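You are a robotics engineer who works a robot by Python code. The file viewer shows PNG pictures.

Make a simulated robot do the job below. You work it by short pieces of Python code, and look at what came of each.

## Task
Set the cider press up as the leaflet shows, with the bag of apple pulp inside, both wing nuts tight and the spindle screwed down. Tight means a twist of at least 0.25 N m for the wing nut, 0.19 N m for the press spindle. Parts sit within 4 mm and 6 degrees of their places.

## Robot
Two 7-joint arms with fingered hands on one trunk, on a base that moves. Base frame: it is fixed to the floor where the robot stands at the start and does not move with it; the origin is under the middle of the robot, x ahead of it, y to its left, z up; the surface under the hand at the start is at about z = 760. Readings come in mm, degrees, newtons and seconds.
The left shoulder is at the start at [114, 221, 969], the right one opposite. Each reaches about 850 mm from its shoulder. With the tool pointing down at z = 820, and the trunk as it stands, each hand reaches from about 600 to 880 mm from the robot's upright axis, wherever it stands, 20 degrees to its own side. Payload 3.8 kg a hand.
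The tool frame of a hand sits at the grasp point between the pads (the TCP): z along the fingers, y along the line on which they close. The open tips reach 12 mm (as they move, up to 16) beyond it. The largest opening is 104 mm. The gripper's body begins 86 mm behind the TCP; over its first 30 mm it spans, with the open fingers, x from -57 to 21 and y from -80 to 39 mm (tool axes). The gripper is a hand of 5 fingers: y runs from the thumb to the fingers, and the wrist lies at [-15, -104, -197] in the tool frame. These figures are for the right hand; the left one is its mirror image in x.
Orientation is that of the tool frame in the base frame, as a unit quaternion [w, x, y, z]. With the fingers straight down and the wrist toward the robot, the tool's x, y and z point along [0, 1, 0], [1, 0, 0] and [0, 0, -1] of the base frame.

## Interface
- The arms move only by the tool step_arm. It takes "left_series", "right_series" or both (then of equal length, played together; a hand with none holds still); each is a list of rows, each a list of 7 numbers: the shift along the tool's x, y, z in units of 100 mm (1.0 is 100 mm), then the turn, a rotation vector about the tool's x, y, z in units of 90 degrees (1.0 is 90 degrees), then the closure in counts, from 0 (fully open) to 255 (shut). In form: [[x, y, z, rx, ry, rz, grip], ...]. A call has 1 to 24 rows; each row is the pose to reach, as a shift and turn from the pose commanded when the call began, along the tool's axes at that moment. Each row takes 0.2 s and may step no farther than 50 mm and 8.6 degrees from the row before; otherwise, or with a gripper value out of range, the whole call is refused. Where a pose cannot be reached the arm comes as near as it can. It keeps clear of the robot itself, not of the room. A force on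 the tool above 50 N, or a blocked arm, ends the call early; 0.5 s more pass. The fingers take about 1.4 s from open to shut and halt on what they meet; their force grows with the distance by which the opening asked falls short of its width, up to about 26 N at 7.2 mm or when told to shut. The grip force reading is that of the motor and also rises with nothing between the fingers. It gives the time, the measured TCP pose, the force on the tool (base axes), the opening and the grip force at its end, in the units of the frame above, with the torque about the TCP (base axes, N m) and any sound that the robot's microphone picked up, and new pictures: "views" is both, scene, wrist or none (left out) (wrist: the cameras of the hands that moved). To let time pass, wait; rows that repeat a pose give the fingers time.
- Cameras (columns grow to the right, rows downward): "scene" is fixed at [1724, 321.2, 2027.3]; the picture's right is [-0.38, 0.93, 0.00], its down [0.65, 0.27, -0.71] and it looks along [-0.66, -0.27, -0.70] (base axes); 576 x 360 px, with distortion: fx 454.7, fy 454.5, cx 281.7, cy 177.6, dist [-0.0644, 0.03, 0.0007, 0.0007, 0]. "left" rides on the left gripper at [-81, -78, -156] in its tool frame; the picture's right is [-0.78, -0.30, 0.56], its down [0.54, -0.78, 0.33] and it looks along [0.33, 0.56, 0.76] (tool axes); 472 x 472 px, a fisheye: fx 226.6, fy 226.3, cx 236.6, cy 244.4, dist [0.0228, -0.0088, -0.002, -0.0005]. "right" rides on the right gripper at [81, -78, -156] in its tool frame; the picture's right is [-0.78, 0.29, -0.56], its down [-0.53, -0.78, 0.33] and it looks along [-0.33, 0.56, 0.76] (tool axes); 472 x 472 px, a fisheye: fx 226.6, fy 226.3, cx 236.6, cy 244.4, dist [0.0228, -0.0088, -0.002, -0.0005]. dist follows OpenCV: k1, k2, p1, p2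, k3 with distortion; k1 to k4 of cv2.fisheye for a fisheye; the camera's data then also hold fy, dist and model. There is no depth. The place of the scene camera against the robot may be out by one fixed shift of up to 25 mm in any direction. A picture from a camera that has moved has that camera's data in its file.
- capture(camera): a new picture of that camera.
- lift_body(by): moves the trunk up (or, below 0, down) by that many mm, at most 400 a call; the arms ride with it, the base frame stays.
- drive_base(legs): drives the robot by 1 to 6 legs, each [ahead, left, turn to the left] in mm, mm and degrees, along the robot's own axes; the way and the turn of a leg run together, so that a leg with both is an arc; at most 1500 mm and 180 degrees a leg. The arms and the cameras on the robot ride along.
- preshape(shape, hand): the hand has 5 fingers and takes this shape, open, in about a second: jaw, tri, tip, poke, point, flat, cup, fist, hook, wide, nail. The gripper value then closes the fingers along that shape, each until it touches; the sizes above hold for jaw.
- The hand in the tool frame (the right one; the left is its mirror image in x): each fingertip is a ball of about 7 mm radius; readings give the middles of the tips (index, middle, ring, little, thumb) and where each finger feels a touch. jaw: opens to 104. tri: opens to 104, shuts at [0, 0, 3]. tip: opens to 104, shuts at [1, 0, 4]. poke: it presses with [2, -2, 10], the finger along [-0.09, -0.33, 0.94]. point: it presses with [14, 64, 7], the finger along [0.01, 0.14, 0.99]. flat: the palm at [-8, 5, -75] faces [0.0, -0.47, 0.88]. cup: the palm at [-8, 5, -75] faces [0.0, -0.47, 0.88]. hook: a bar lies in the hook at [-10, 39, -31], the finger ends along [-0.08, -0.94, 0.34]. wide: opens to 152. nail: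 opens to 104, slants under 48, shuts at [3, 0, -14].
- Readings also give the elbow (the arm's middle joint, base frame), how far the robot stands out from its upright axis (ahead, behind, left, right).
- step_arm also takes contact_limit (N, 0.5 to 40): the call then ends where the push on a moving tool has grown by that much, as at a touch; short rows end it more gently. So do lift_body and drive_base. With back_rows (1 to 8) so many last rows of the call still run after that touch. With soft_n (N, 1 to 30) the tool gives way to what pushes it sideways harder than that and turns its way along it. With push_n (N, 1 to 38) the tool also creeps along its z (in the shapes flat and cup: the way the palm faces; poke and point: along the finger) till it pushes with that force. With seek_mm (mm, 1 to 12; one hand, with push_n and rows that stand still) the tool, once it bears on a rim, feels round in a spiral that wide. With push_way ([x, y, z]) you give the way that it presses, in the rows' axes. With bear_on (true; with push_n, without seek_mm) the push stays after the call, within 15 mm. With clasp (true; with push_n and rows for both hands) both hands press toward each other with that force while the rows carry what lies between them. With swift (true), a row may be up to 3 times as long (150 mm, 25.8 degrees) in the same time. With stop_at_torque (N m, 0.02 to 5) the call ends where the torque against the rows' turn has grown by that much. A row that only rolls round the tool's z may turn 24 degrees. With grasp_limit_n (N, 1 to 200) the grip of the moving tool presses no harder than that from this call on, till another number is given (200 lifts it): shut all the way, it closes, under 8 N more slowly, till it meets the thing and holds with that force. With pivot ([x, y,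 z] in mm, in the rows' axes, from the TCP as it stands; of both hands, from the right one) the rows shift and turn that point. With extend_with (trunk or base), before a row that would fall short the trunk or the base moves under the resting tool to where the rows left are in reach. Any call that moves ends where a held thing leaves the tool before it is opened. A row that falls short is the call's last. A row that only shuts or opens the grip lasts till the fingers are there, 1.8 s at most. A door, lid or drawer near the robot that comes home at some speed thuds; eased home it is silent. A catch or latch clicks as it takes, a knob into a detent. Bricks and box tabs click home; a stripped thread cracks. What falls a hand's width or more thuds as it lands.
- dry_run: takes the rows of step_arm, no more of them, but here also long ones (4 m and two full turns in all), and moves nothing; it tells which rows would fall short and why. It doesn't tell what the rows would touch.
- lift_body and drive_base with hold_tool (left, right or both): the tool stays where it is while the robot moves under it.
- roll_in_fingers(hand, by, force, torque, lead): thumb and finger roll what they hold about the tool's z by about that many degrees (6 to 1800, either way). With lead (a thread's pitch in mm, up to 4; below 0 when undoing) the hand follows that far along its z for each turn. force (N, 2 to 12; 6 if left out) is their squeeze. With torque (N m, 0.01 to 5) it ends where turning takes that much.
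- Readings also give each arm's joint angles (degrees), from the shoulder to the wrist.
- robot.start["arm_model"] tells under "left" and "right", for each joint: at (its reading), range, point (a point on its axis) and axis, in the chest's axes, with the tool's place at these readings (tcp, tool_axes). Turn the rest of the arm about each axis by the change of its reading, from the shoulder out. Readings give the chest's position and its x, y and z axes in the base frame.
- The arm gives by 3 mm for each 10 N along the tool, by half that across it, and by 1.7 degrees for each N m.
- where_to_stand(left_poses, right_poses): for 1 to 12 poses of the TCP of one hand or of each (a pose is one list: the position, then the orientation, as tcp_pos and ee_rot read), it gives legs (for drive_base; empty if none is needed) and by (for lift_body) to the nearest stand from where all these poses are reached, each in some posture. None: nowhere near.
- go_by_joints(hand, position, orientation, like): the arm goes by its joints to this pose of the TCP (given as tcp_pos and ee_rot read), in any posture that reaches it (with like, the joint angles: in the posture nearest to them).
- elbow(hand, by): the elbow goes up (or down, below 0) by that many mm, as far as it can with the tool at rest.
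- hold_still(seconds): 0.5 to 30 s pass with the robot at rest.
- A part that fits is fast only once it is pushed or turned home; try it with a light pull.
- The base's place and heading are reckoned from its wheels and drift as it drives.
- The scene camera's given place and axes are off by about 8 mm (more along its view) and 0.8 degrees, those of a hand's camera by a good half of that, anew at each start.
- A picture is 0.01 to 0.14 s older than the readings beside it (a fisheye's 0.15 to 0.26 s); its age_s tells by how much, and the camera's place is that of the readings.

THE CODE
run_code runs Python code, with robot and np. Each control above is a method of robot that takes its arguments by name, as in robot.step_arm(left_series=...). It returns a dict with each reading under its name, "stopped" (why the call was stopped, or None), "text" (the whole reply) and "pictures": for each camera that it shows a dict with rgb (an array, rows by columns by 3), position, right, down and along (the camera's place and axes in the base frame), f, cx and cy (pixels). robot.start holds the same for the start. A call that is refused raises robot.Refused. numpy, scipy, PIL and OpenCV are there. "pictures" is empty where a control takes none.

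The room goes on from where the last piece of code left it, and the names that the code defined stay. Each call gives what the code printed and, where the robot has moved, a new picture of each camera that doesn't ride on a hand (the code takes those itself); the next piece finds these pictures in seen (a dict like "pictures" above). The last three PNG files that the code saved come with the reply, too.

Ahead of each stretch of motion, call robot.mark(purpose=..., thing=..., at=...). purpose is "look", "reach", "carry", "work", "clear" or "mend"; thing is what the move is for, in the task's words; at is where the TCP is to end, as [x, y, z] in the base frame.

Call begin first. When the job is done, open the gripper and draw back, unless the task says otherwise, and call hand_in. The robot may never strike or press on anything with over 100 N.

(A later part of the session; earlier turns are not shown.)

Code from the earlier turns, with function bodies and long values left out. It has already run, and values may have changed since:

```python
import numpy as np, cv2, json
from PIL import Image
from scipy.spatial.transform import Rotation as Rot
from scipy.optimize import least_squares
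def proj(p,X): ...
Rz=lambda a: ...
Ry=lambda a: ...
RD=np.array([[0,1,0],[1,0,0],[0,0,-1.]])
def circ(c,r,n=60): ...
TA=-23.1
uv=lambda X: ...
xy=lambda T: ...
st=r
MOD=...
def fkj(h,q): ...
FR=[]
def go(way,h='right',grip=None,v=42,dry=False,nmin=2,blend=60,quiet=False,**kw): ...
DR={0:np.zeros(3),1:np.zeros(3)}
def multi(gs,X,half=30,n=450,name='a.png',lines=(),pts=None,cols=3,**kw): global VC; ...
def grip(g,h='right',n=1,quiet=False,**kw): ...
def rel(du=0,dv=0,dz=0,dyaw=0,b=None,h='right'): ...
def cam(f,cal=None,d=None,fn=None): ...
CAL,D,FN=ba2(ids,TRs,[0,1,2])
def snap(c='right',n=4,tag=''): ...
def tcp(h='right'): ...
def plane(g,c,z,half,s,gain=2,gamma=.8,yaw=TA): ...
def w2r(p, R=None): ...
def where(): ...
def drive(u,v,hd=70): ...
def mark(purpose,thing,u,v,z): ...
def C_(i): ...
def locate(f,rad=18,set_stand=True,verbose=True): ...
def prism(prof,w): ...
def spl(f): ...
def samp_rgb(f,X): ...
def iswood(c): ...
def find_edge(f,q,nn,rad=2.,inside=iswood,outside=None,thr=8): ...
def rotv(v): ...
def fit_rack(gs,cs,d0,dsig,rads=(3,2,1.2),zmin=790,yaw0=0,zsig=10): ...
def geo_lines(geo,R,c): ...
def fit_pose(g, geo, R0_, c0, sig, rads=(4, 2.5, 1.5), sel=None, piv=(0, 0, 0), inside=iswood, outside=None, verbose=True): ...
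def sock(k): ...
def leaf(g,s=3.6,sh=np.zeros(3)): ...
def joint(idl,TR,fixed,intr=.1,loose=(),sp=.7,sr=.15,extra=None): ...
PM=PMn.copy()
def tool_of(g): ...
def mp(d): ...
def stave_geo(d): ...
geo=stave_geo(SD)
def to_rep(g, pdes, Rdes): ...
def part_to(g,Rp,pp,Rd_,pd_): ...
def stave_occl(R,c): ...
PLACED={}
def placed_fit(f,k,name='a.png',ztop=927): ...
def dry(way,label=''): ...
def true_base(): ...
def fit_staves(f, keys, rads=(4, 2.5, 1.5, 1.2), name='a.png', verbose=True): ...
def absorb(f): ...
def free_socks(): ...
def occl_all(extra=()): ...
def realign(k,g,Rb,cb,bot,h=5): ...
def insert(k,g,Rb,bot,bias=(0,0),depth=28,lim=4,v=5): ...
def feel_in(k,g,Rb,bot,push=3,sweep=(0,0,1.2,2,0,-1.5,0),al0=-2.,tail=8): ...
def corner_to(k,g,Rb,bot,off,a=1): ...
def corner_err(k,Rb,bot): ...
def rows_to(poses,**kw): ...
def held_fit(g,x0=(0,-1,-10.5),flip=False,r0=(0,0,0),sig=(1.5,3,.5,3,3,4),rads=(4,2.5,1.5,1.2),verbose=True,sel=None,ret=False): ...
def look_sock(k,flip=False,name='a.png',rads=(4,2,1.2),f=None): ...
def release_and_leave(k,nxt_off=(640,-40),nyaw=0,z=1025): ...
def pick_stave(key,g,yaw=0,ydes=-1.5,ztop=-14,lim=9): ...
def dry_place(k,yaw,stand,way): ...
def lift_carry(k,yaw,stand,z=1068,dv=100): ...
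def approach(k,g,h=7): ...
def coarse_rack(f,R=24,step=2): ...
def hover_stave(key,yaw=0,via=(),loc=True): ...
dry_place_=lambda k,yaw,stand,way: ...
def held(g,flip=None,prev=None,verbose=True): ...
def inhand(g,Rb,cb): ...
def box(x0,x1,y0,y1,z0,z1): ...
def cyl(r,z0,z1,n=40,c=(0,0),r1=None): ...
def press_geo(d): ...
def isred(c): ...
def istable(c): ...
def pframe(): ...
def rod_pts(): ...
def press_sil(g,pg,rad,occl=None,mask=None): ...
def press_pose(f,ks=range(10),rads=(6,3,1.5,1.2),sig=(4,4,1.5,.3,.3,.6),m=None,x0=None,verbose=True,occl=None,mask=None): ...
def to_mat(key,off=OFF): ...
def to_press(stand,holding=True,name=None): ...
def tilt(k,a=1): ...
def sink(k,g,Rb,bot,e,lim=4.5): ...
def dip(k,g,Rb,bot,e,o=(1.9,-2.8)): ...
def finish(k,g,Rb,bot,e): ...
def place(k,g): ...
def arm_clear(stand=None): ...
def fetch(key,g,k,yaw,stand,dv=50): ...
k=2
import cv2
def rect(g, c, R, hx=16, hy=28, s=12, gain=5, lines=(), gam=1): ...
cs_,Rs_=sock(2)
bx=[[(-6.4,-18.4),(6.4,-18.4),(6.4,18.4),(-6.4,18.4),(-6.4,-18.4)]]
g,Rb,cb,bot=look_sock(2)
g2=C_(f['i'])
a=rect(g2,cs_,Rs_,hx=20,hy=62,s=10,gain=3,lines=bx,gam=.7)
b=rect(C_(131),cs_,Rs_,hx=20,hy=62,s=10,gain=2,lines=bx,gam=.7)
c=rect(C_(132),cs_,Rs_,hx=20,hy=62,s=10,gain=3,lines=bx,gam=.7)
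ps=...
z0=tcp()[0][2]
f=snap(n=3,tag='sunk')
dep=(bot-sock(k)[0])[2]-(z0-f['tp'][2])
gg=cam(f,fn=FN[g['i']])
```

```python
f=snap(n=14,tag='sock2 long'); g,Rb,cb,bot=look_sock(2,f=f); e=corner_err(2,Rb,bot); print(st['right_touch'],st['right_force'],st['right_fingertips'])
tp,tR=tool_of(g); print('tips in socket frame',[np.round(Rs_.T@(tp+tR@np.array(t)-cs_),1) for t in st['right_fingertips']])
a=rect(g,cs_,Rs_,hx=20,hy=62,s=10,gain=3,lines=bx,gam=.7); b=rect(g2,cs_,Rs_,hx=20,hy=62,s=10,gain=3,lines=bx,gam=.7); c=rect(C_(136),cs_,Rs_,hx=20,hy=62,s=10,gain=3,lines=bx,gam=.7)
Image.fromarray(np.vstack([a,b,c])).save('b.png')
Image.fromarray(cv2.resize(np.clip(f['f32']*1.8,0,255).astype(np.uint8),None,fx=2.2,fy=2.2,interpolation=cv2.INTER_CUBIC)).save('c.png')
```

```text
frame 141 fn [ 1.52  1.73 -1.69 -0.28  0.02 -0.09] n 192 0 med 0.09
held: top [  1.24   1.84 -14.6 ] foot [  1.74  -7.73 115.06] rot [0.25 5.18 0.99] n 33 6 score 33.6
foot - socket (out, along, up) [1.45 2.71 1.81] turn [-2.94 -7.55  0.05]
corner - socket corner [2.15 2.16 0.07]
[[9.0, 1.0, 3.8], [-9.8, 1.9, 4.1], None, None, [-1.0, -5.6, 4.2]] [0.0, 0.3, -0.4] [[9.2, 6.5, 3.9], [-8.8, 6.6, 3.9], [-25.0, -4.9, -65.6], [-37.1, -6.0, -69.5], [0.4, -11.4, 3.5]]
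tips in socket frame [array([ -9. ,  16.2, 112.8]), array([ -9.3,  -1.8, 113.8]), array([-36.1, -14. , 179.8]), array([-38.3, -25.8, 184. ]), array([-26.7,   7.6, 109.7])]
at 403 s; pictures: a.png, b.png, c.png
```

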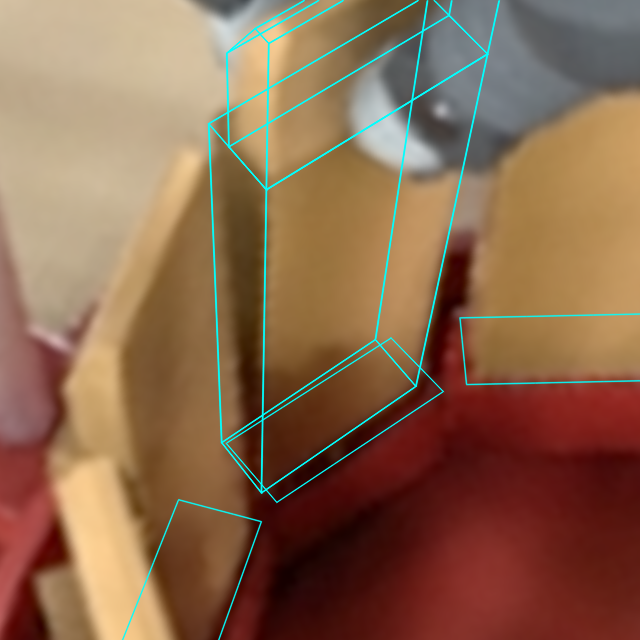

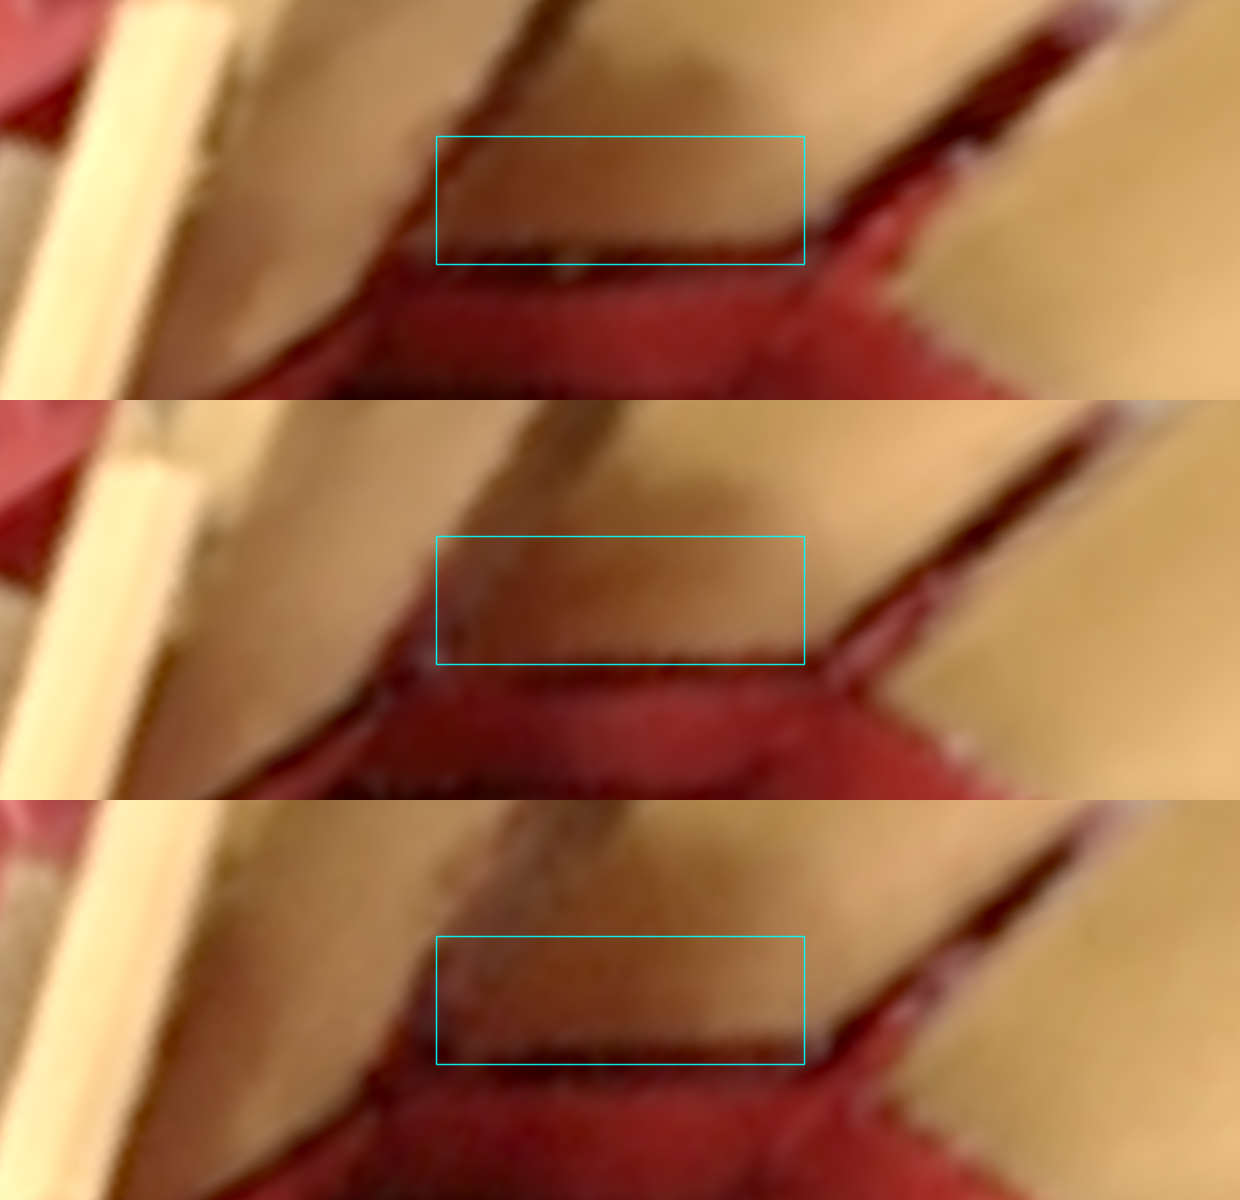

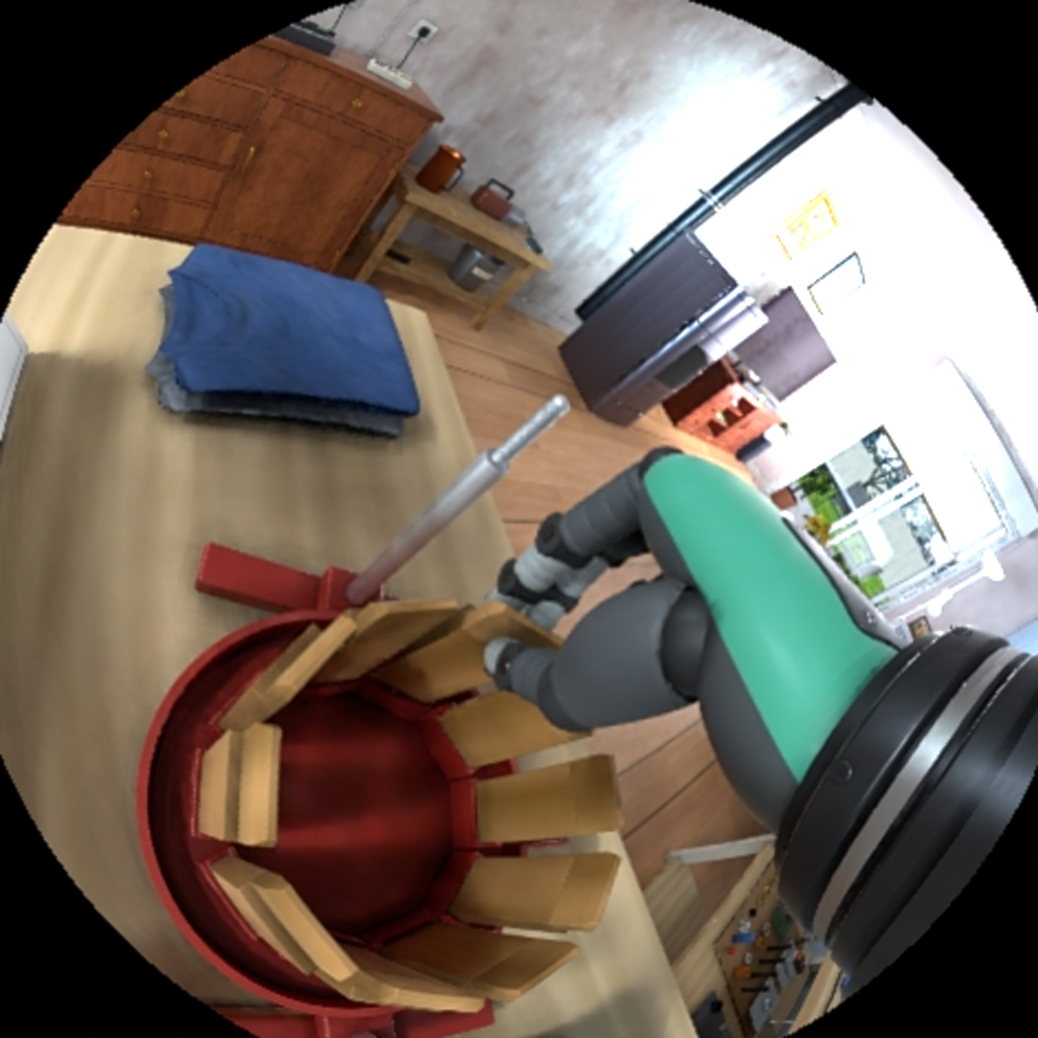

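```python
print([round(FR[i]['tp'][2],1) for i in (133,135,136,138,141)])
AL,BE=15,6.5
ps=[corner_to(k,g,Rb,bot,o,a) for o,a in (([2.2,2,2],.55),([2.8,-1.5,2.6],.8),([3.2,-3.6,2.2],1),([3.2,-3.6,0],1),([3.2,-3.6,-1.5],1),([3.2,-3.6,-2.7],1),([3.2,-3.6,-3.7],1),([3.2,-3.6,-4.5],1))]
r=rows_to(ps,contact_limit=2.5)
f=snap(n=8,tag='sock2 long'); g,Rb,cb,bot=look_sock(2,f=f); e=corner_err(2,Rb,bot); print(f['tp'][2])
Image.fromarray(rect(g,cs_,Rs_,hx=20,hy=62,s=10,gain=3,lines=bx,gam=.7)).save('b.png')
```

```text
[np.float64(937.2), np.float64(937.7), np.float64(934.9), np.float64(937.1), np.float64(937.1)]
    None F [0.3, 0.7, -0.5] z 931.5 []
frame 142 fn [ 1.54  2.53 -1.94 -0.26  0.2   0.06] n 176 0 med 0.09
held: top [ -0.44   1.58 -14.56] foot [  3.46  -7.73 115.07] rot [1.72 5.07 0.02] n 45 7 score 45.1
foot - socket (out, along, up) [ 2.53 -1.29 -0.54] turn [ -4.58 -14.77  -0.43]
corner - socket corner [ 3.66 -1.86 -3.54]
932.1717082175055
at 405 s; pictures: scene, a.png, b.png
```

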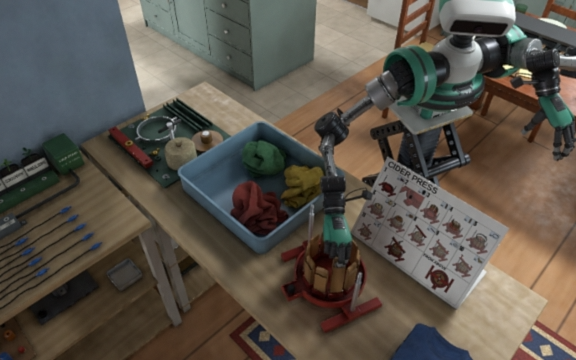

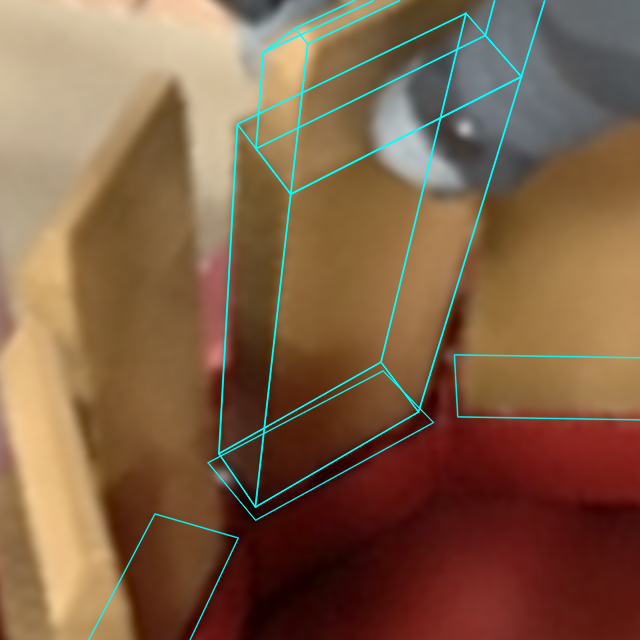

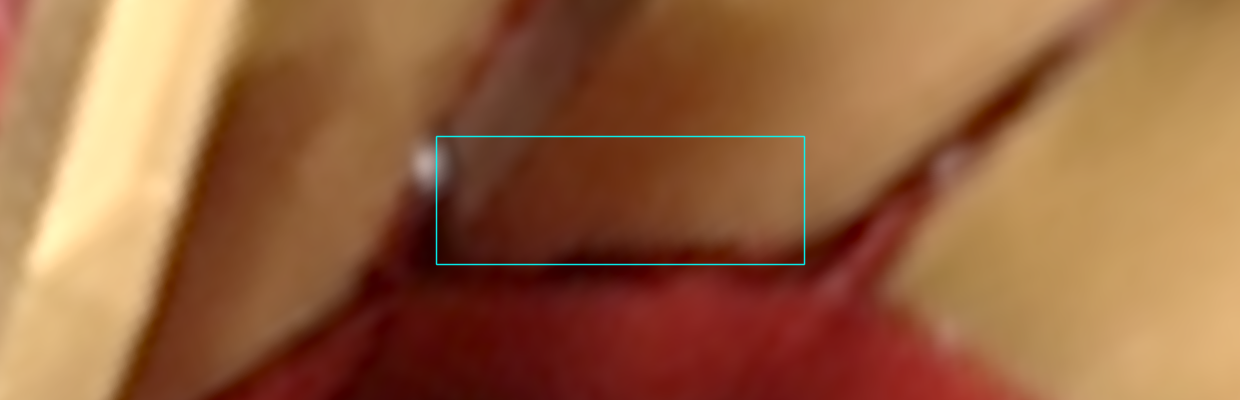

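```python
mark('carry','stave',*uv(cs_)[:2],915)
ps=[corner_to(k,g,Rb,bot,o,a) for o,a in (([2.3,-1,-3.8],1),([1,0,-4],1),([.2,.6,-4.4],.97),([.1,.7,-5.4],.85),([.2,.5,-7],.65),([.3,.2,-9],.42),([.5,-.2,-12],.18),([.6,-.5,-16],0),([.6,-.5,-20],0),([.6,-.5,-24],0),([.6,-.5,-29],0))]
z0=tcp()[0][2]; r=rows_to(ps,contact_limit=4.5)
f=snap(n=3,tag='sunk'); dep=(bot-sock(k)[0])[2]-(z0-f['tp'][2]); print('TCP z',round(f['tp'][2],1),'foot about',round(dep,1))
gg=cam(f,fn=FN[g['i']]); multi([gg],sock(k)[0]+[0,0,20],50,500,'b.png',gain=3)
```

```text
None F [0.5, -0.1, 3.6] z 910.7 []
TCP z 911.0 foot about -21.7
at 408 s; pictures: scene, b.png
```

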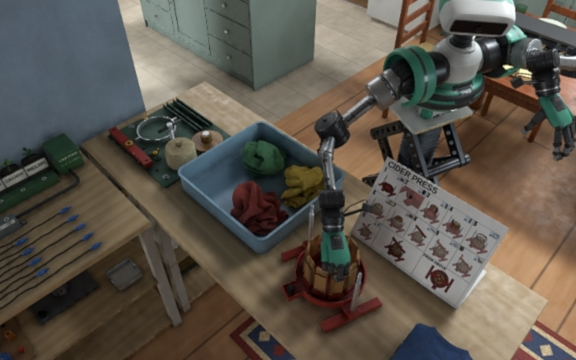

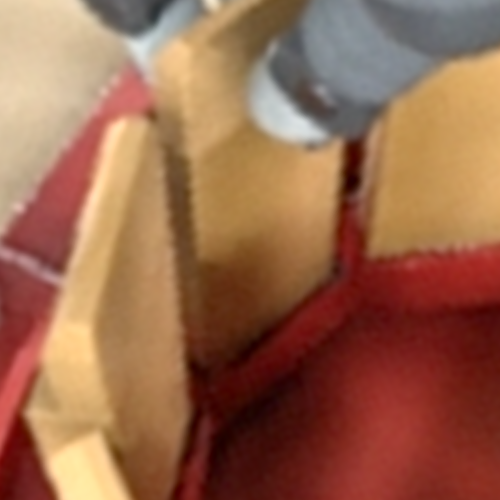

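```python
mark('clear','stave',*uv(cs_)[:2],1025)
grip(190,quiet=True); f=snap(tag='rel',n=6); placed_fit(f,2,name='b.png',ztop=925)
print([(x['i'],x['tag']) for x in FR if x['cam']!='right' or any(w in x['tag'] for w in ('leaf','mat','look','hoop'))])
```

```text
frame 144 fn [ 0.57  2.51 -0.99 -0.17 -0.1   0.09] n 211 0 med 0.1
fit [ 0.37  0.22 -3.85  0.97  0.52  0.67] n 45 med 0.08
top [816.14 584.58 921.15] lean [ 1.43 -1.74 -3.85]
[(1, 'start'), (9, 'mat high'), (19, 'mat arrive'), (33, 'mat arrive'), (67, 'mat arrive'), (75, 'mat arrive flip'), (83, 'mat arrive'), (94, 'mat arrive'), (103, 'mat arrive'), (111, 'mat arrive'), (120, 'mat arrive'), (128, 'mat arrive')]
at 410 s; pictures: scene, b.png
```

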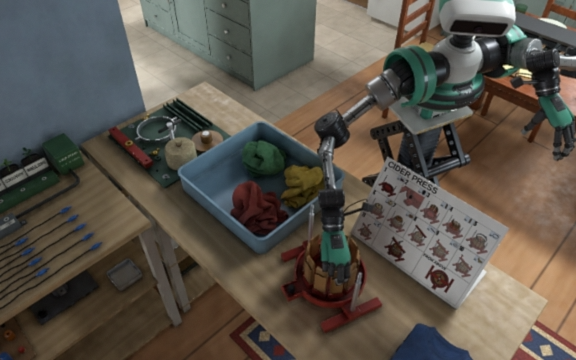

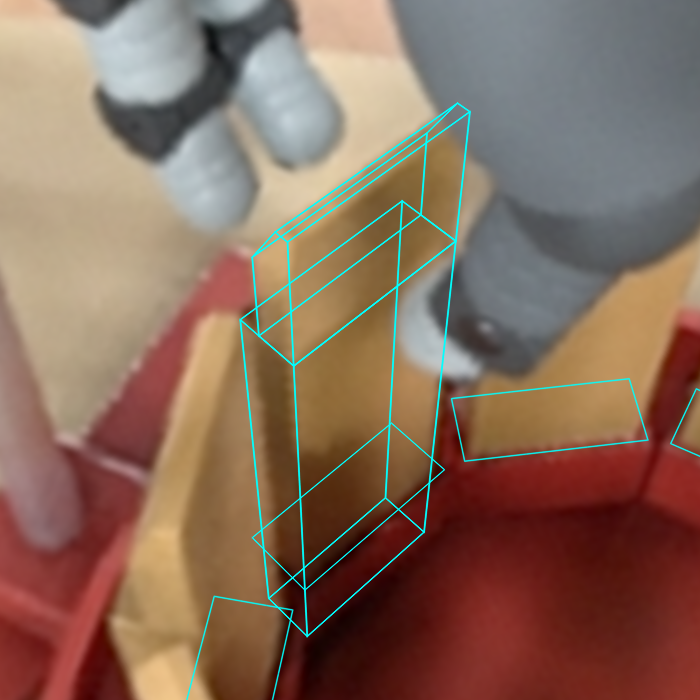

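```python
H0=xy([735,-490,770])
ok=[]
for x in FR:
    if x['cam']=='right' and (x['i'] in FN or x['i'] in (3,4,5)):
        gg=C_(x['i']); v=H0-gg['position']; d=np.linalg.norm(v)
        if d<520 and v@gg['along']/d>.5: ok.append((x['i'],x['tag'],int(d),uv(gg['position']).round().tolist()))
print(ok)
multi([C_(i) for i in (5,19,75,120,121,128)],H0,135,500,'a.png',gain=1.6)
```

```text
[(3, '', 507, [554.0, -287.0, 1198.0]), (4, '', 399, [763.0, -251.0, 1089.0]), (5, '', 334, [776.0, -242.0, 991.0]), (8, 'bung lifted', 329, [776.0, -242.0, 984.0]), (9, 'mat high', 487, [715.0, -277.0, 1208.0]), (19, 'mat arrive', 447, [659.0, -238.0, 1132.0]), (20, 'rack1', 436, [530.0, -404.0, 1145.0]), (21, 'stave1 hover', 388, [523.0, -397.0, 1082.0]), (22, 'stave1 open', 353, [524.0, -399.0, 1039.0]), (24, 'stave1 lifted', 377, [533.0, -400.0, 1075.0]), (25, 'stave1 up', 484, [561.0, -413.0, 1216.0]), (34, 'hover stave', 452, [472.0, -298.0, 1084.0]), (67, 'mat arrive', 504, [481.0, -332.0, 1176.0]), (68, 'hover stave', 433, [474.0, -348.0, 1085.0]), (75, 'mat arrive flip', 413, [682.0, -453.0, 1179.0]), (76, 'hover stave', 324, [677.0, -510.0, 1089.0]), (83, 'mat arrive', 490, [472.0, -412.0, 1177.0]), (84, 'hover stave', 418, [475.0, -401.0, 1086.0]), (94, 'mat arrive', 480, [484.0, -436.0, 1177.0]), (95, 'hover stave', 409, [476.0, -456.0, 1085.0]), (103, 'mat arrive', 481, [476.0, -514.0, 1176.0]), (104, 'hover stave', 407, [475.0, -510.0, 1082.0]), (111, 'mat arrive', 456, [521.0, -488.0, 1173.0]), (112, 'hover stave', 380, [530.0, -455.0, 1089.0]), (120, 'mat arrive', 455, [537.0, -527.0, 1179.0]), (121, 'hover stave', 376, [528.0, -508.0, 1084.0]), (128, 'mat arrive', 495, [537.0, -290.0, 1178.0]), (129, 'hover stave', 426, [531.0, -292.0, 1087.0])]
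at 410 s; pictures: a.png
```

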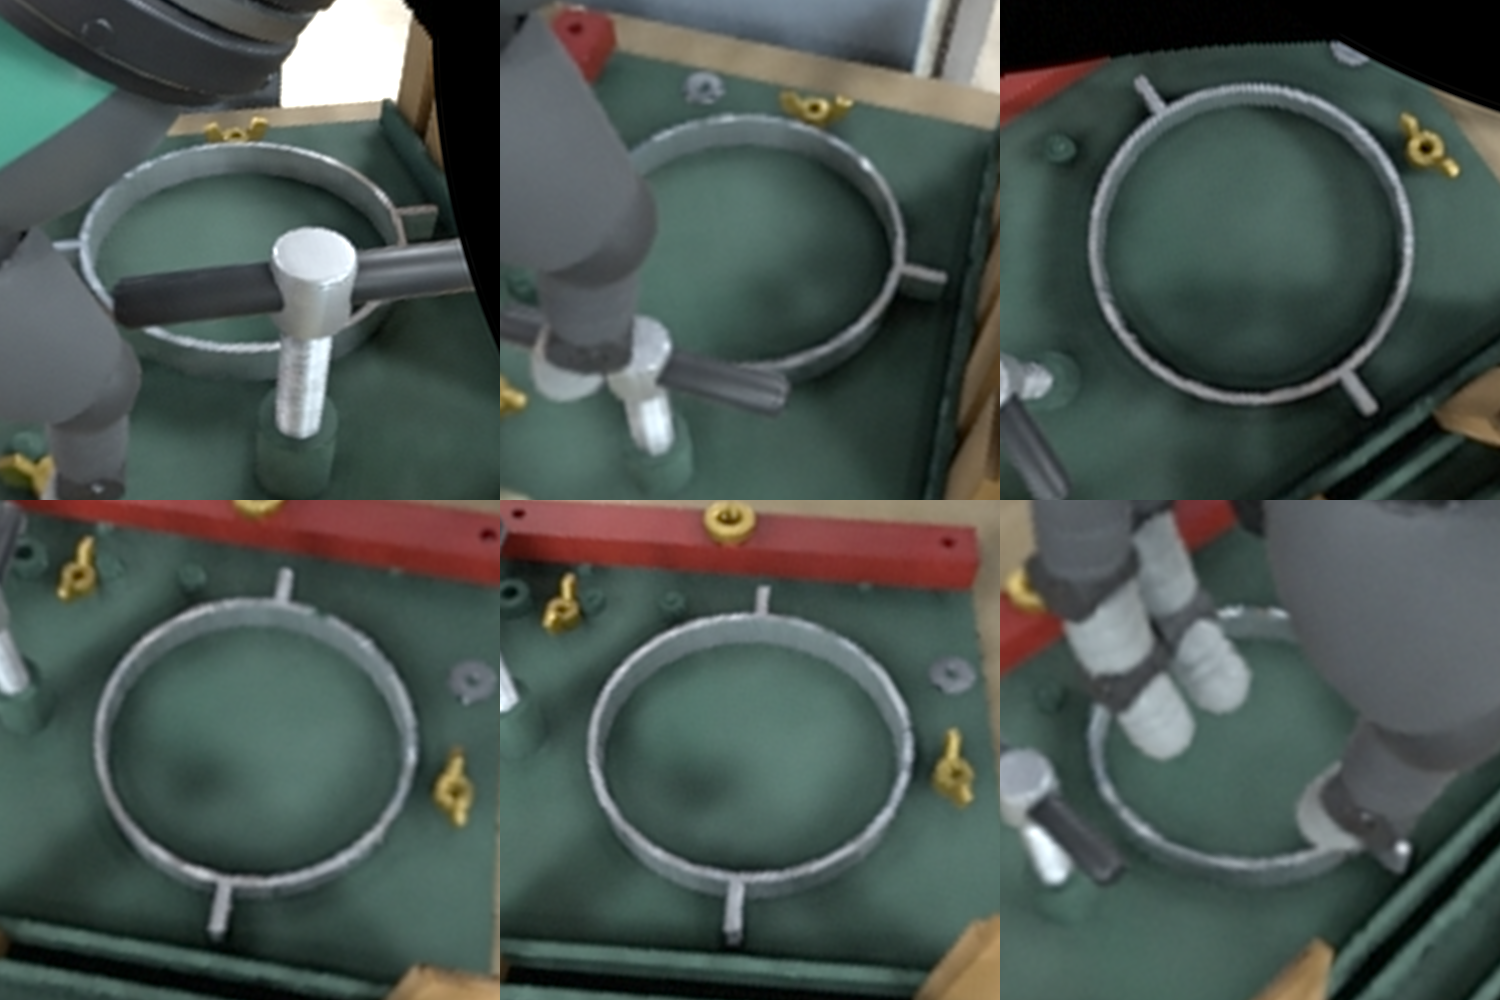

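```python
ids=(75,76,120,121,112,111,19,4)
ims=[]
for i in (75,76,120,121):
    ims.append(plane(C_(i),H0,781,125,2.6,gain=1.8))
Image.fromarray(np.vstack([np.hstack(ims[:2]),np.hstack(ims[2:])])).save('a.png')
E1=xy([640,-485,772]); E2=xy([830,-497,772])
multi([C_(i) for i in (5,19,20,22,129,76)],E1,28,420,'b.png',gain=2.2)
```

```text
at 410 s; pictures: a.png, b.png
```

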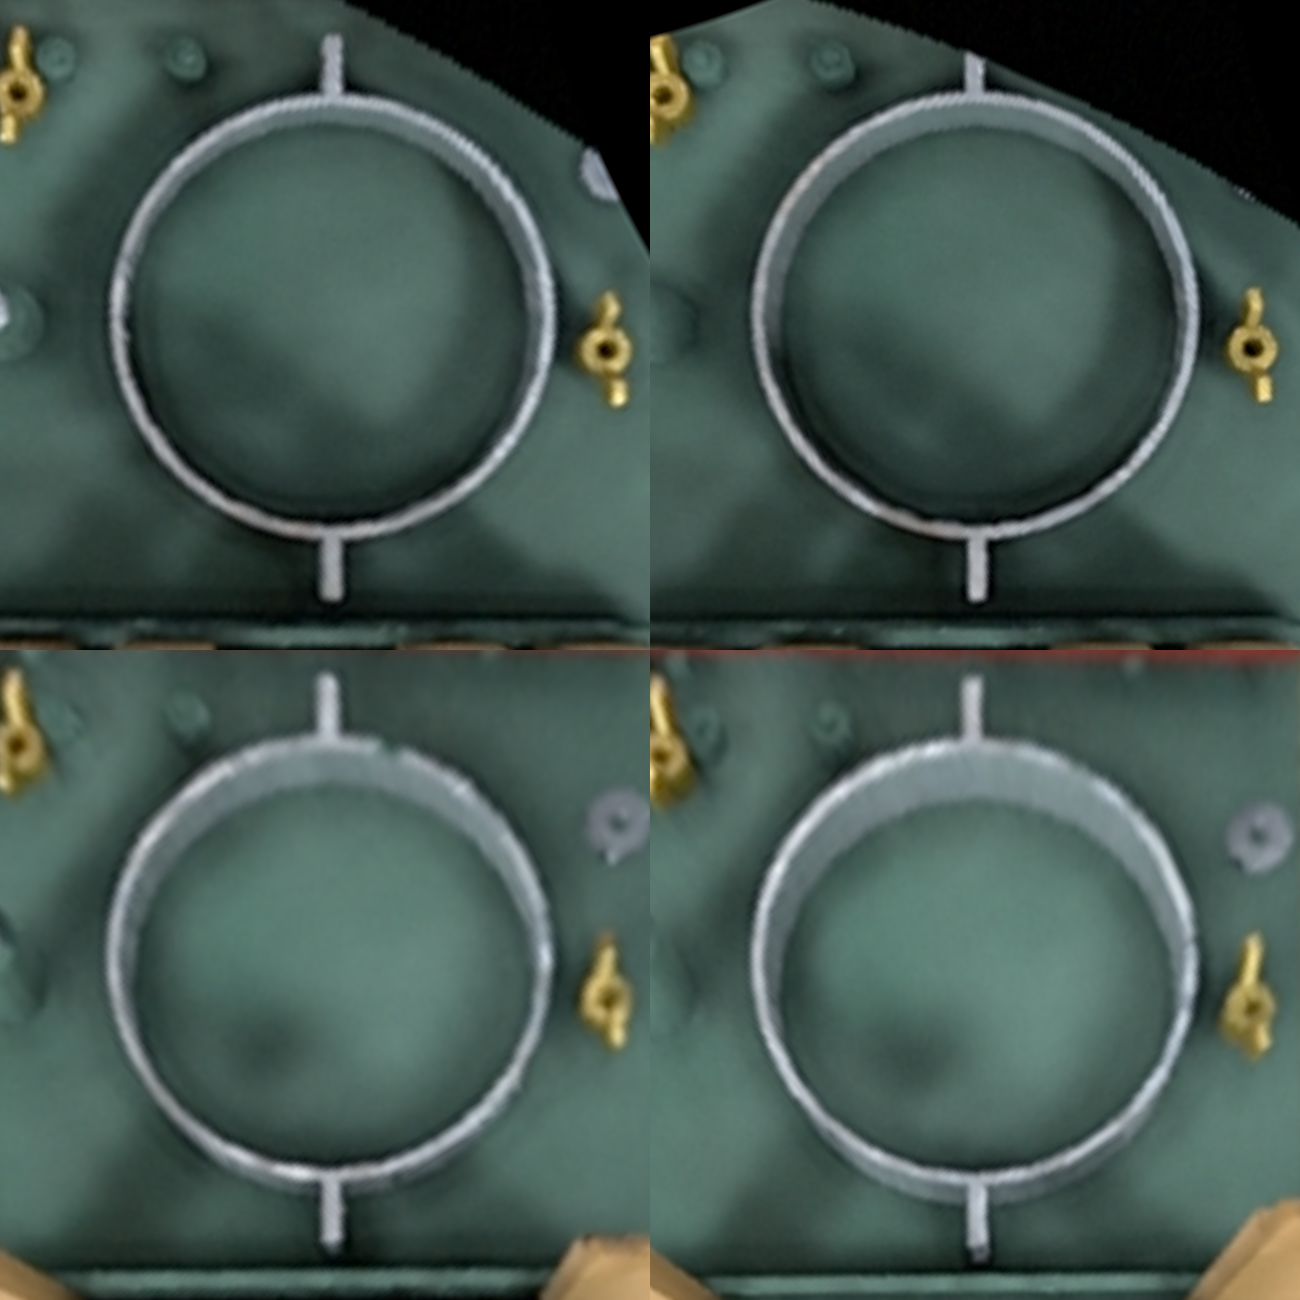

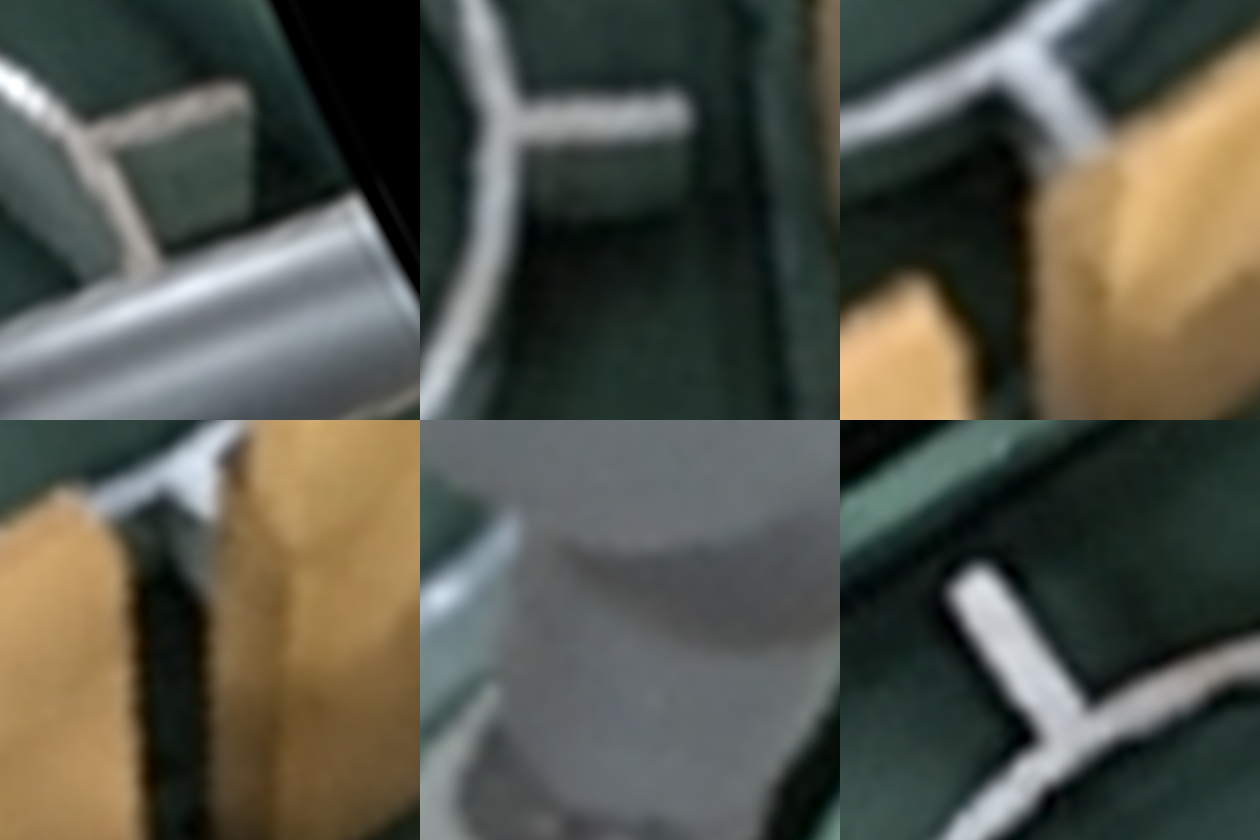

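```python
Cm0=Rz(-st['robot x, y, heading'][2])@np.array(st['chest axes']).T
def chest_at(stand,z=1204): return xy([stand[0],stand[1],z]),Rz(stand[2]+TA)@Cm0
def ik(h,stand,p,R,q0,z=1204,w=.02):
    c,Cm=chest_at(stand,z); pt=Cm.T@(p-c); Rt=Cm.T@R; rg=np.array(MOD[h][5],float); q0=np.clip(np.array(q0,float),rg[:,0]+1,rg[:,1]-1)
    def fun(q):
        a,b,_,_=fkj(h,q); return np.r_[a-pt,3*Rot.from_matrix(b.T@Rt).as_rotvec(degrees=True),w*(q-q0)]
    s=least_squares(fun,q0,bounds=(rg[:,0],rg[:,1])); pts=fkj(h,s.x)[2]@Cm.T+c
    return s.x,np.linalg.norm(s.fun[:6]),uv(pts)
def ear_pose(h,c,ang,z,tilt,r=98):
    # c: hoop centre (u,v); ang: ear axis from u; right hand far ear, left hand near ear; tilt leans the wrist toward the robot
    s=1 if h=='right' else -1; d=np.array([np.cos(np.radians(ang)),np.sin(np.radians(ang))])
    R=Rz(TA+ang)@Ry(-tilt)@Rz(90*s)@RD; return xy([*(np.array(c)+s*r*d),z]),R
qR=[-10,60,40,70,80,-60,-40]; qL=[10,60,-40,70,-80,-60,40]
print(st['left_joint angles'], uv(ear_pose('right',(0,0),0,0,20)[1][:,2]))
for name,c,ang,z,stands in (('mat',(739.5,-491),0,776,[(10,-450,25),(10,-430,35),(10,-400,45),(20,-480,35)]),('press',(768.9,525.3),-19.2,910,[(10,680,6),(10,700,16),(10,700,26),(10,620,26)])):
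  for S in stands:
    for zc in ((1204,1080) if name=='mat' else (1204,)):
      out=[]
      for h,q0,tl in (('right',qR,10),('left',qL,25)):
        q,er,P_=ik(h,S,*ear_pose(h,c,ang,z,tl),q0,zc); out.append((h[0],round(er),q.round().astype(int).tolist(),P_[3].round().astype(int).tolist()))
      print(name,S,zc,out)
```

```text
[112.2, 6.4, -73.2, 84.1, 68.1, -101.5, 72.5] [ 0.34 -0.   -0.94]
mat (10, -450, 25) 1204 [('r', 63, [67, 20, -7, 11, 57, -52, -105], [413, -603, 1098]), ('l', 49, [66, -23, -90, 25, -75, 30, 84], [219, -253, 1073])]
mat (10, -450, 25) 1080 [('r', 41, [79, 22, -5, 11, 49, -66, -98], [428, -606, 1028]), ('l', 24, [80, -23, -89, 30, 106, -41, -84], [240, -243, 1007])]
mat (10, -430, 35) 1204 [('r', 45, [63, 33, 1, 11, 58, -58, -108], [441, -579, 1098]), ('l', 92, [61, -23, -90, 38, -87, 24, 90], [171, -208, 1053])]
mat (10, -430, 35) 1080 [('r', 23, [76, 36, 0, 11, 50, -73, -100], [456, -582, 1029]), ('l', 70, [76, -23, -90, 45, 97, -31, -78], [196, -190, 986])]
mat (10, -400, 45) 1204 [('r', 33, [55, 46, 8, 11, 62, -64, -111], [462, -547, 1098]), ('l', 143, [53, -23, -90, 49, -99, 21, 92], [114, -169, 1024])]
mat (10, -400, 45) 1080 [('r', 12, [70, 50, 5, 11, 54, -79, -104], [476, -551, 1029]), ('l', 124, [68, -23, -90, 57, 86, -25, -76], [141, -142, 954])]
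mat (20, -480, 35) 1204 [('r', 39, [64, 29, 0, 11, 56, -57, -104], [450, -608, 1097]), ('l', 69, [64, -23, -90, 34, -80, 28, 84], [186, -254, 1062])]
mat (20, -480, 35) 1080 [('r', 17, [77, 31, -1, 11, 49, -72, -97], [466, -610, 1029]), ('l', 46, [78, -23, -90, 39, 104, -38, -85], [209, -238, 997])]
press (10, 680, 6) 1204 [('r', 78, [80, 11, -13, 11, 53, -50, -89], [366, 454, 1152]), ('l', 27, [81, -22, -59, 11, -89, 54, 74], [303, 810, 1147])]
press (10, 700, 16) 1204 [('r', 58, [79, 24, -8, 11, 52, -57, -91], [398, 471, 1155]), ('l', 64, [81, -23, -90, 26, -63, 40, 79], [271, 869, 1136])]
press (10, 700, 26) 1204 [('r', 40, [77, 36, -3, 11, 51, -63, -92], [427, 480, 1156]), ('l', 101, [78, -23, -90, 39, -69, 33, 81], [234, 910, 1121])]
press (10, 620, 26) 1204 [('r', 34, [78, 30, -4, 11, 48, -61, -86], [431, 433, 1156]), ('l', 73, [81, -23, -90, 30, -62, 42, 73], [237, 831, 1133])]
at 410 s; pictures: none, as the robot has not moved
```

```python
print(geo)
from scipy.ndimage import map_coordinates
def radial_prof(g,c,z,rs,angs):
    P_=np.array([[[c[0]+r*np.cos(a),c[1]+r*np.sin(a),z] for r in rs] for a in angs]); q=proj(g,P_.reshape(-1,3))
    im=FR[g['i']]['f32']; return map_coordinates(im[...,0],[q[:,1],q[:,0]],order=3,mode='nearest').reshape(len(angs),len(rs))
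rs=np.arange(74,93,.2); angs=np.radians(np.arange(0,360,5)+2.5)
for i in (75,76,120,121,112,111):
    c=xy([739.5,-491,0])[:2]; g_=C_(i)
    for it in range(2):
        pr=radial_prof(g_,c,782,rs,angs); rr=rs[pr.argmax(1)]; A=np.c_[np.ones(len(angs)),np.cos(angs),np.sin(angs)]
        s=least_squares(lambda x:A@x-rr,[83,0,0],loss='cauchy',f_scale=.4).x; c=c+s[1:]
    print(i,uv([*c,0]).round(1),round(s[0],2))
for k_,(R_,c_) in sorted(PLACED.items()): print(k_,(sock(k_)[1].T@(c_-np.r_[PM[:2],0])).round(1))
g=C_(144)
multi([g,g,g,C_(141),C_(131),C_(123)],np.array([np.r_[PLACED[j][1][:2],912] for j in (4,5,7,6,5,4)]),30,450,'a.png',gain=2)
```

```text
[(array([[  -4. ,  -18.2,  -29. ],
       [   8.4,  -18.2,  -29. ],
       [   8.4,  -18.2, -130. ],
       [  -4. ,  -18.2, -130. ],
       [  -4. ,   18.2,  -29. ],
       [   8.4,   18.2,  -29. ],
       [   8.4,   18.2, -130. ],
       [  -4. ,   18.2, -130. ]]), [[0, 1, 2, 3], [7, 6, 5, 4], [0, 4, 5, 1], [1, 5, 6, 2], [2, 6, 7, 3], [3, 7, 4, 0]]), (array([[ -4. , -18.2,   0. ],
       [ -1.5, -18.2,   0. ],
       [  4. , -18.2, -10. ],
       [  4. , -18.2, -29. ],
       [ -4. , -18.2, -29. ],
       [ -4. ,  18.2,   0. ],
       [ -1.5,  18.2,   0. ],
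       [  4. ,  18.2, -10. ],
       [  4. ,  18.2, -29. ],
       [ -4. ,  18.2, -29. ]]), [[0, 1, 2, 3, 4], [9, 8, 7, 6, 5], [0, 5, 6, 1], [1, 6, 7, 2], [2, 7, 8, 3], [3, 8, 9, 4], [4, 9, 5, 0]])]
75 [ 738.1 -492.8    0. ] 82.9
76 [ 738.6 -490.3    0. ] 83.43
120 [ 740.4 -491.6    0. ] 82.76
121 [ 738.9 -489.6    0. ] 82.96
112 [ 741.  -490.6    0. ] 83.58
111 [ 739.2 -491.9    0. ] 82.36
0 [ 74.6   0.5 922.7]
1 [ 74.   -0.4 923.1]
2 [ 75.8  -1.7 921.1]
3 [ 73.2   0.9 926.5]
4 [ 74.7  -0.5 922.1]
5 [ 75.7  -1.4 919.2]
6 [ 73.    1.9 917.8]
7 [ 74.8  -1.7 921.3]
8 [ 74.3  -0.2 922.6]
9 [ 73.8   0.5 924. ]
at 410 s; pictures: a.png
```

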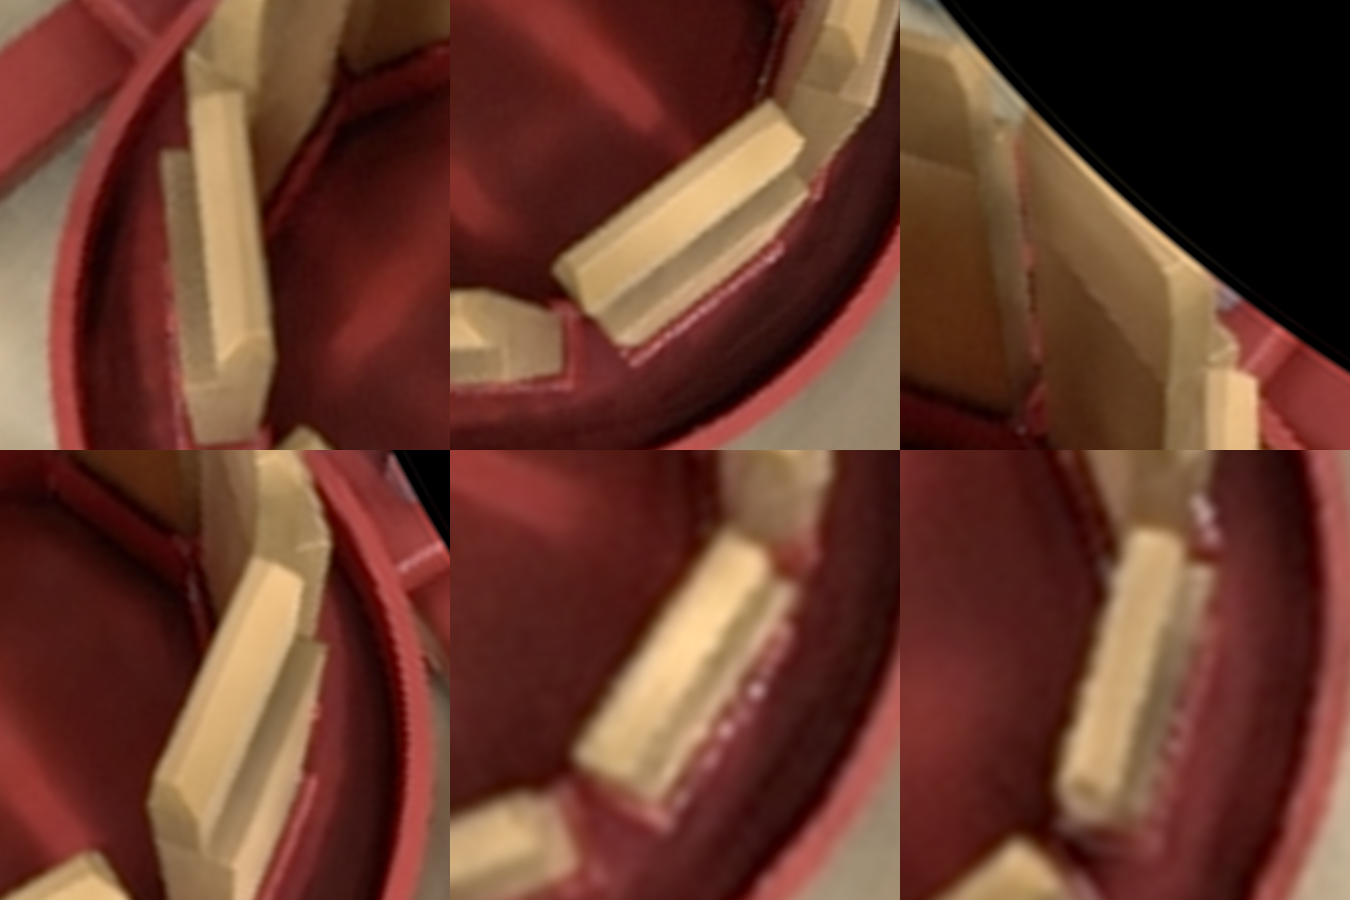

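```python
HC=np.array([739.3,-491.1]); HA=-18
def hoop_tool(c,ang,z,tilt,r=84.5):
    # tool on the band at direction ang (table yaw), thumb inside; tilt leans the wrist outward
    d=np.array([np.cos(np.radians(ang)),np.sin(np.radians(ang))]); return xy([*(np.array(c)+r*d),z]),Rz(TA+ang)@Ry(tilt)@RD
pg,Rg=hoop_tool(HC,HA,776,8); print(uv(pg),uv(Rg[:,2]))
S=(25,-440); b=true_base(); t=uv(pg)[:2]-S+b[:2]; w=where()
way=[rel(dz=1015-w[2],b=25),w2r(xy([*t,1020]),Rg)]
dry(way+[w2r(xy([*t,776]),Rg)])
mark('clear','stave',*t,1020)
go(way,quiet=True); print(st['stopped'],st['right_joint angles'],st['right_force']); arm_clear()
mark('reach','hoop',*uv(pg))
drive(*S); f=snap(tag='mat hoop',n=4); locate(f,rad=25); g=C_(f['i']); print(where(),true_base())
multi([g],xy([*HC,780]),200,900,'a.png',gain=1.8,lines=[circ(xy([*HC,782]),83)])
```

```text
[ 819.66 -517.21  776.  ] [-0.13  0.04 -0.99]
 14 every row is in reach
None [-19.2, 55.8, 71.0, 84.7, 29.2, -99.0, 36.1] [-0.5, 0.0, 0.3]
elbow [ 468.  220. 1065.] to leaflet 200 lowest over table 1065
t 418.7 stop None | uv [ 896.  -429.9 1007.8] yaw -11.5 zaxis [-0.14  0.03 -0.99] F [-0.2, -0.1, -0.5] T [0.02, -0.01, 0.0] open 26.4 gf 0.0
   q [-19.2, 55.8, 70.9, 84.8, 29.2, -99.0, 36.0] elbow [ 560. -565. 1061.] base [-80.1, -442.9, 53.7] chestz 1199.9
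base [ 100.09 -438.82   76.8 ] sid 23
frame 145 inl 49 near 7 med 0.6 drift [-117.53  -64.37   -7.02] fn [-0.    0.01  0.41 -0.12 -0.11 -0.  ]
[ 813.71 -534.59 1008.11  -18.46] [  22.12 -446.75   69.78]
at 419 s; pictures: scene, a.png
```

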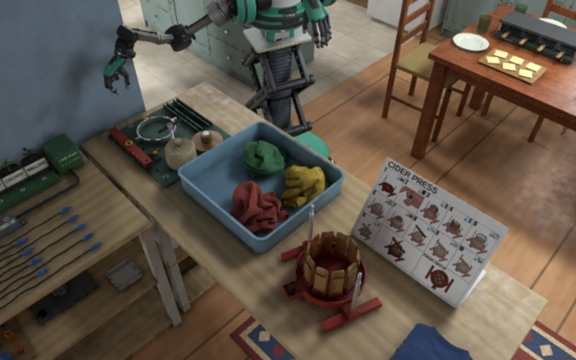

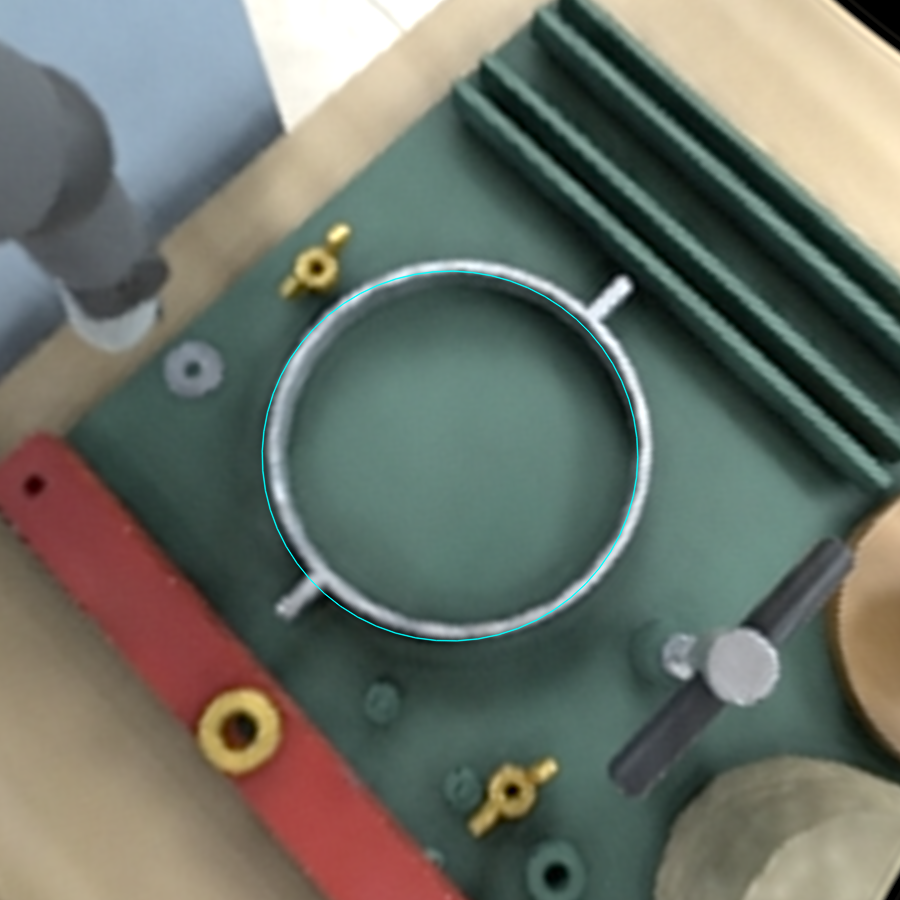

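```python
def ring_on_mat(g,c,z=782):
    c=xy([*c,0])[:2]
    for it in range(3):
        pr=radial_prof(g,c,z,rs,angs); rr=rs[pr.argmax(1)]; A=np.c_[np.ones(len(angs)),np.cos(angs),np.sin(angs)]
        s=least_squares(lambda x:A@x-rr,[83,0,0],loss='cauchy',f_scale=.4).x; c=c+s[1:]
    print('ring',uv([*c,0])[:2].round(1),'R',round(s[0],2)); return uv([*c,0])[:2],s[0]
hc,R_=ring_on_mat(g,HC)
# shift this frame so that the ring stands at HC
FN[f['i']][:3]+=Rz(-DR[f['sid']][2])@xy([*(HC-hc),0]); absorb(f); g=C_(f['i']); ring_on_mat(g,HC)
pg,Rg=hoop_tool(HC,HA,812,8)
go([to_rep(g,pg,Rg)],v=36,quiet=True); print(st['stopped'],st['right_joint angles'])
f=snap(tag='hoop hover',n=5); FN[f['i']]=FN[145].copy(); g=C_(f['i']); hc,R_=ring_on_mat(g,HC); tp,tR=tool_of(g); print(uv(tp),st['right_fingertips'])
multi([g],xy([*HC,780])+xy([30,0,0]),140,900,'a.png',gain=1.8,lines=[circ(xy([*hc,782]),81),circ(xy([*hc,782]),85),circ(xy([*hc,762]),81)],pts=[tp+tR@np.array(t) for t in st['right_fingertips']])
```

```text
ring [ 733.9 -490.3] R 82.34
ring [ 739.3 -491.1] R 82.34
None [-15.2, 43.6, 53.0, 76.0, 23.6, -75.6, 41.6]
ring [ 737.5 -492.5] R 83.83
[ 820.33 -515.93  816.93] [[9.4, 20.3, 3.5], [-9.3, 19.3, 3.0], [-25.1, -7.4, -54.4], [-35.9, -8.3, -61.9], [-0.3, -20.7, 2.8]]
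at 421 s; pictures: scene, a.png
```

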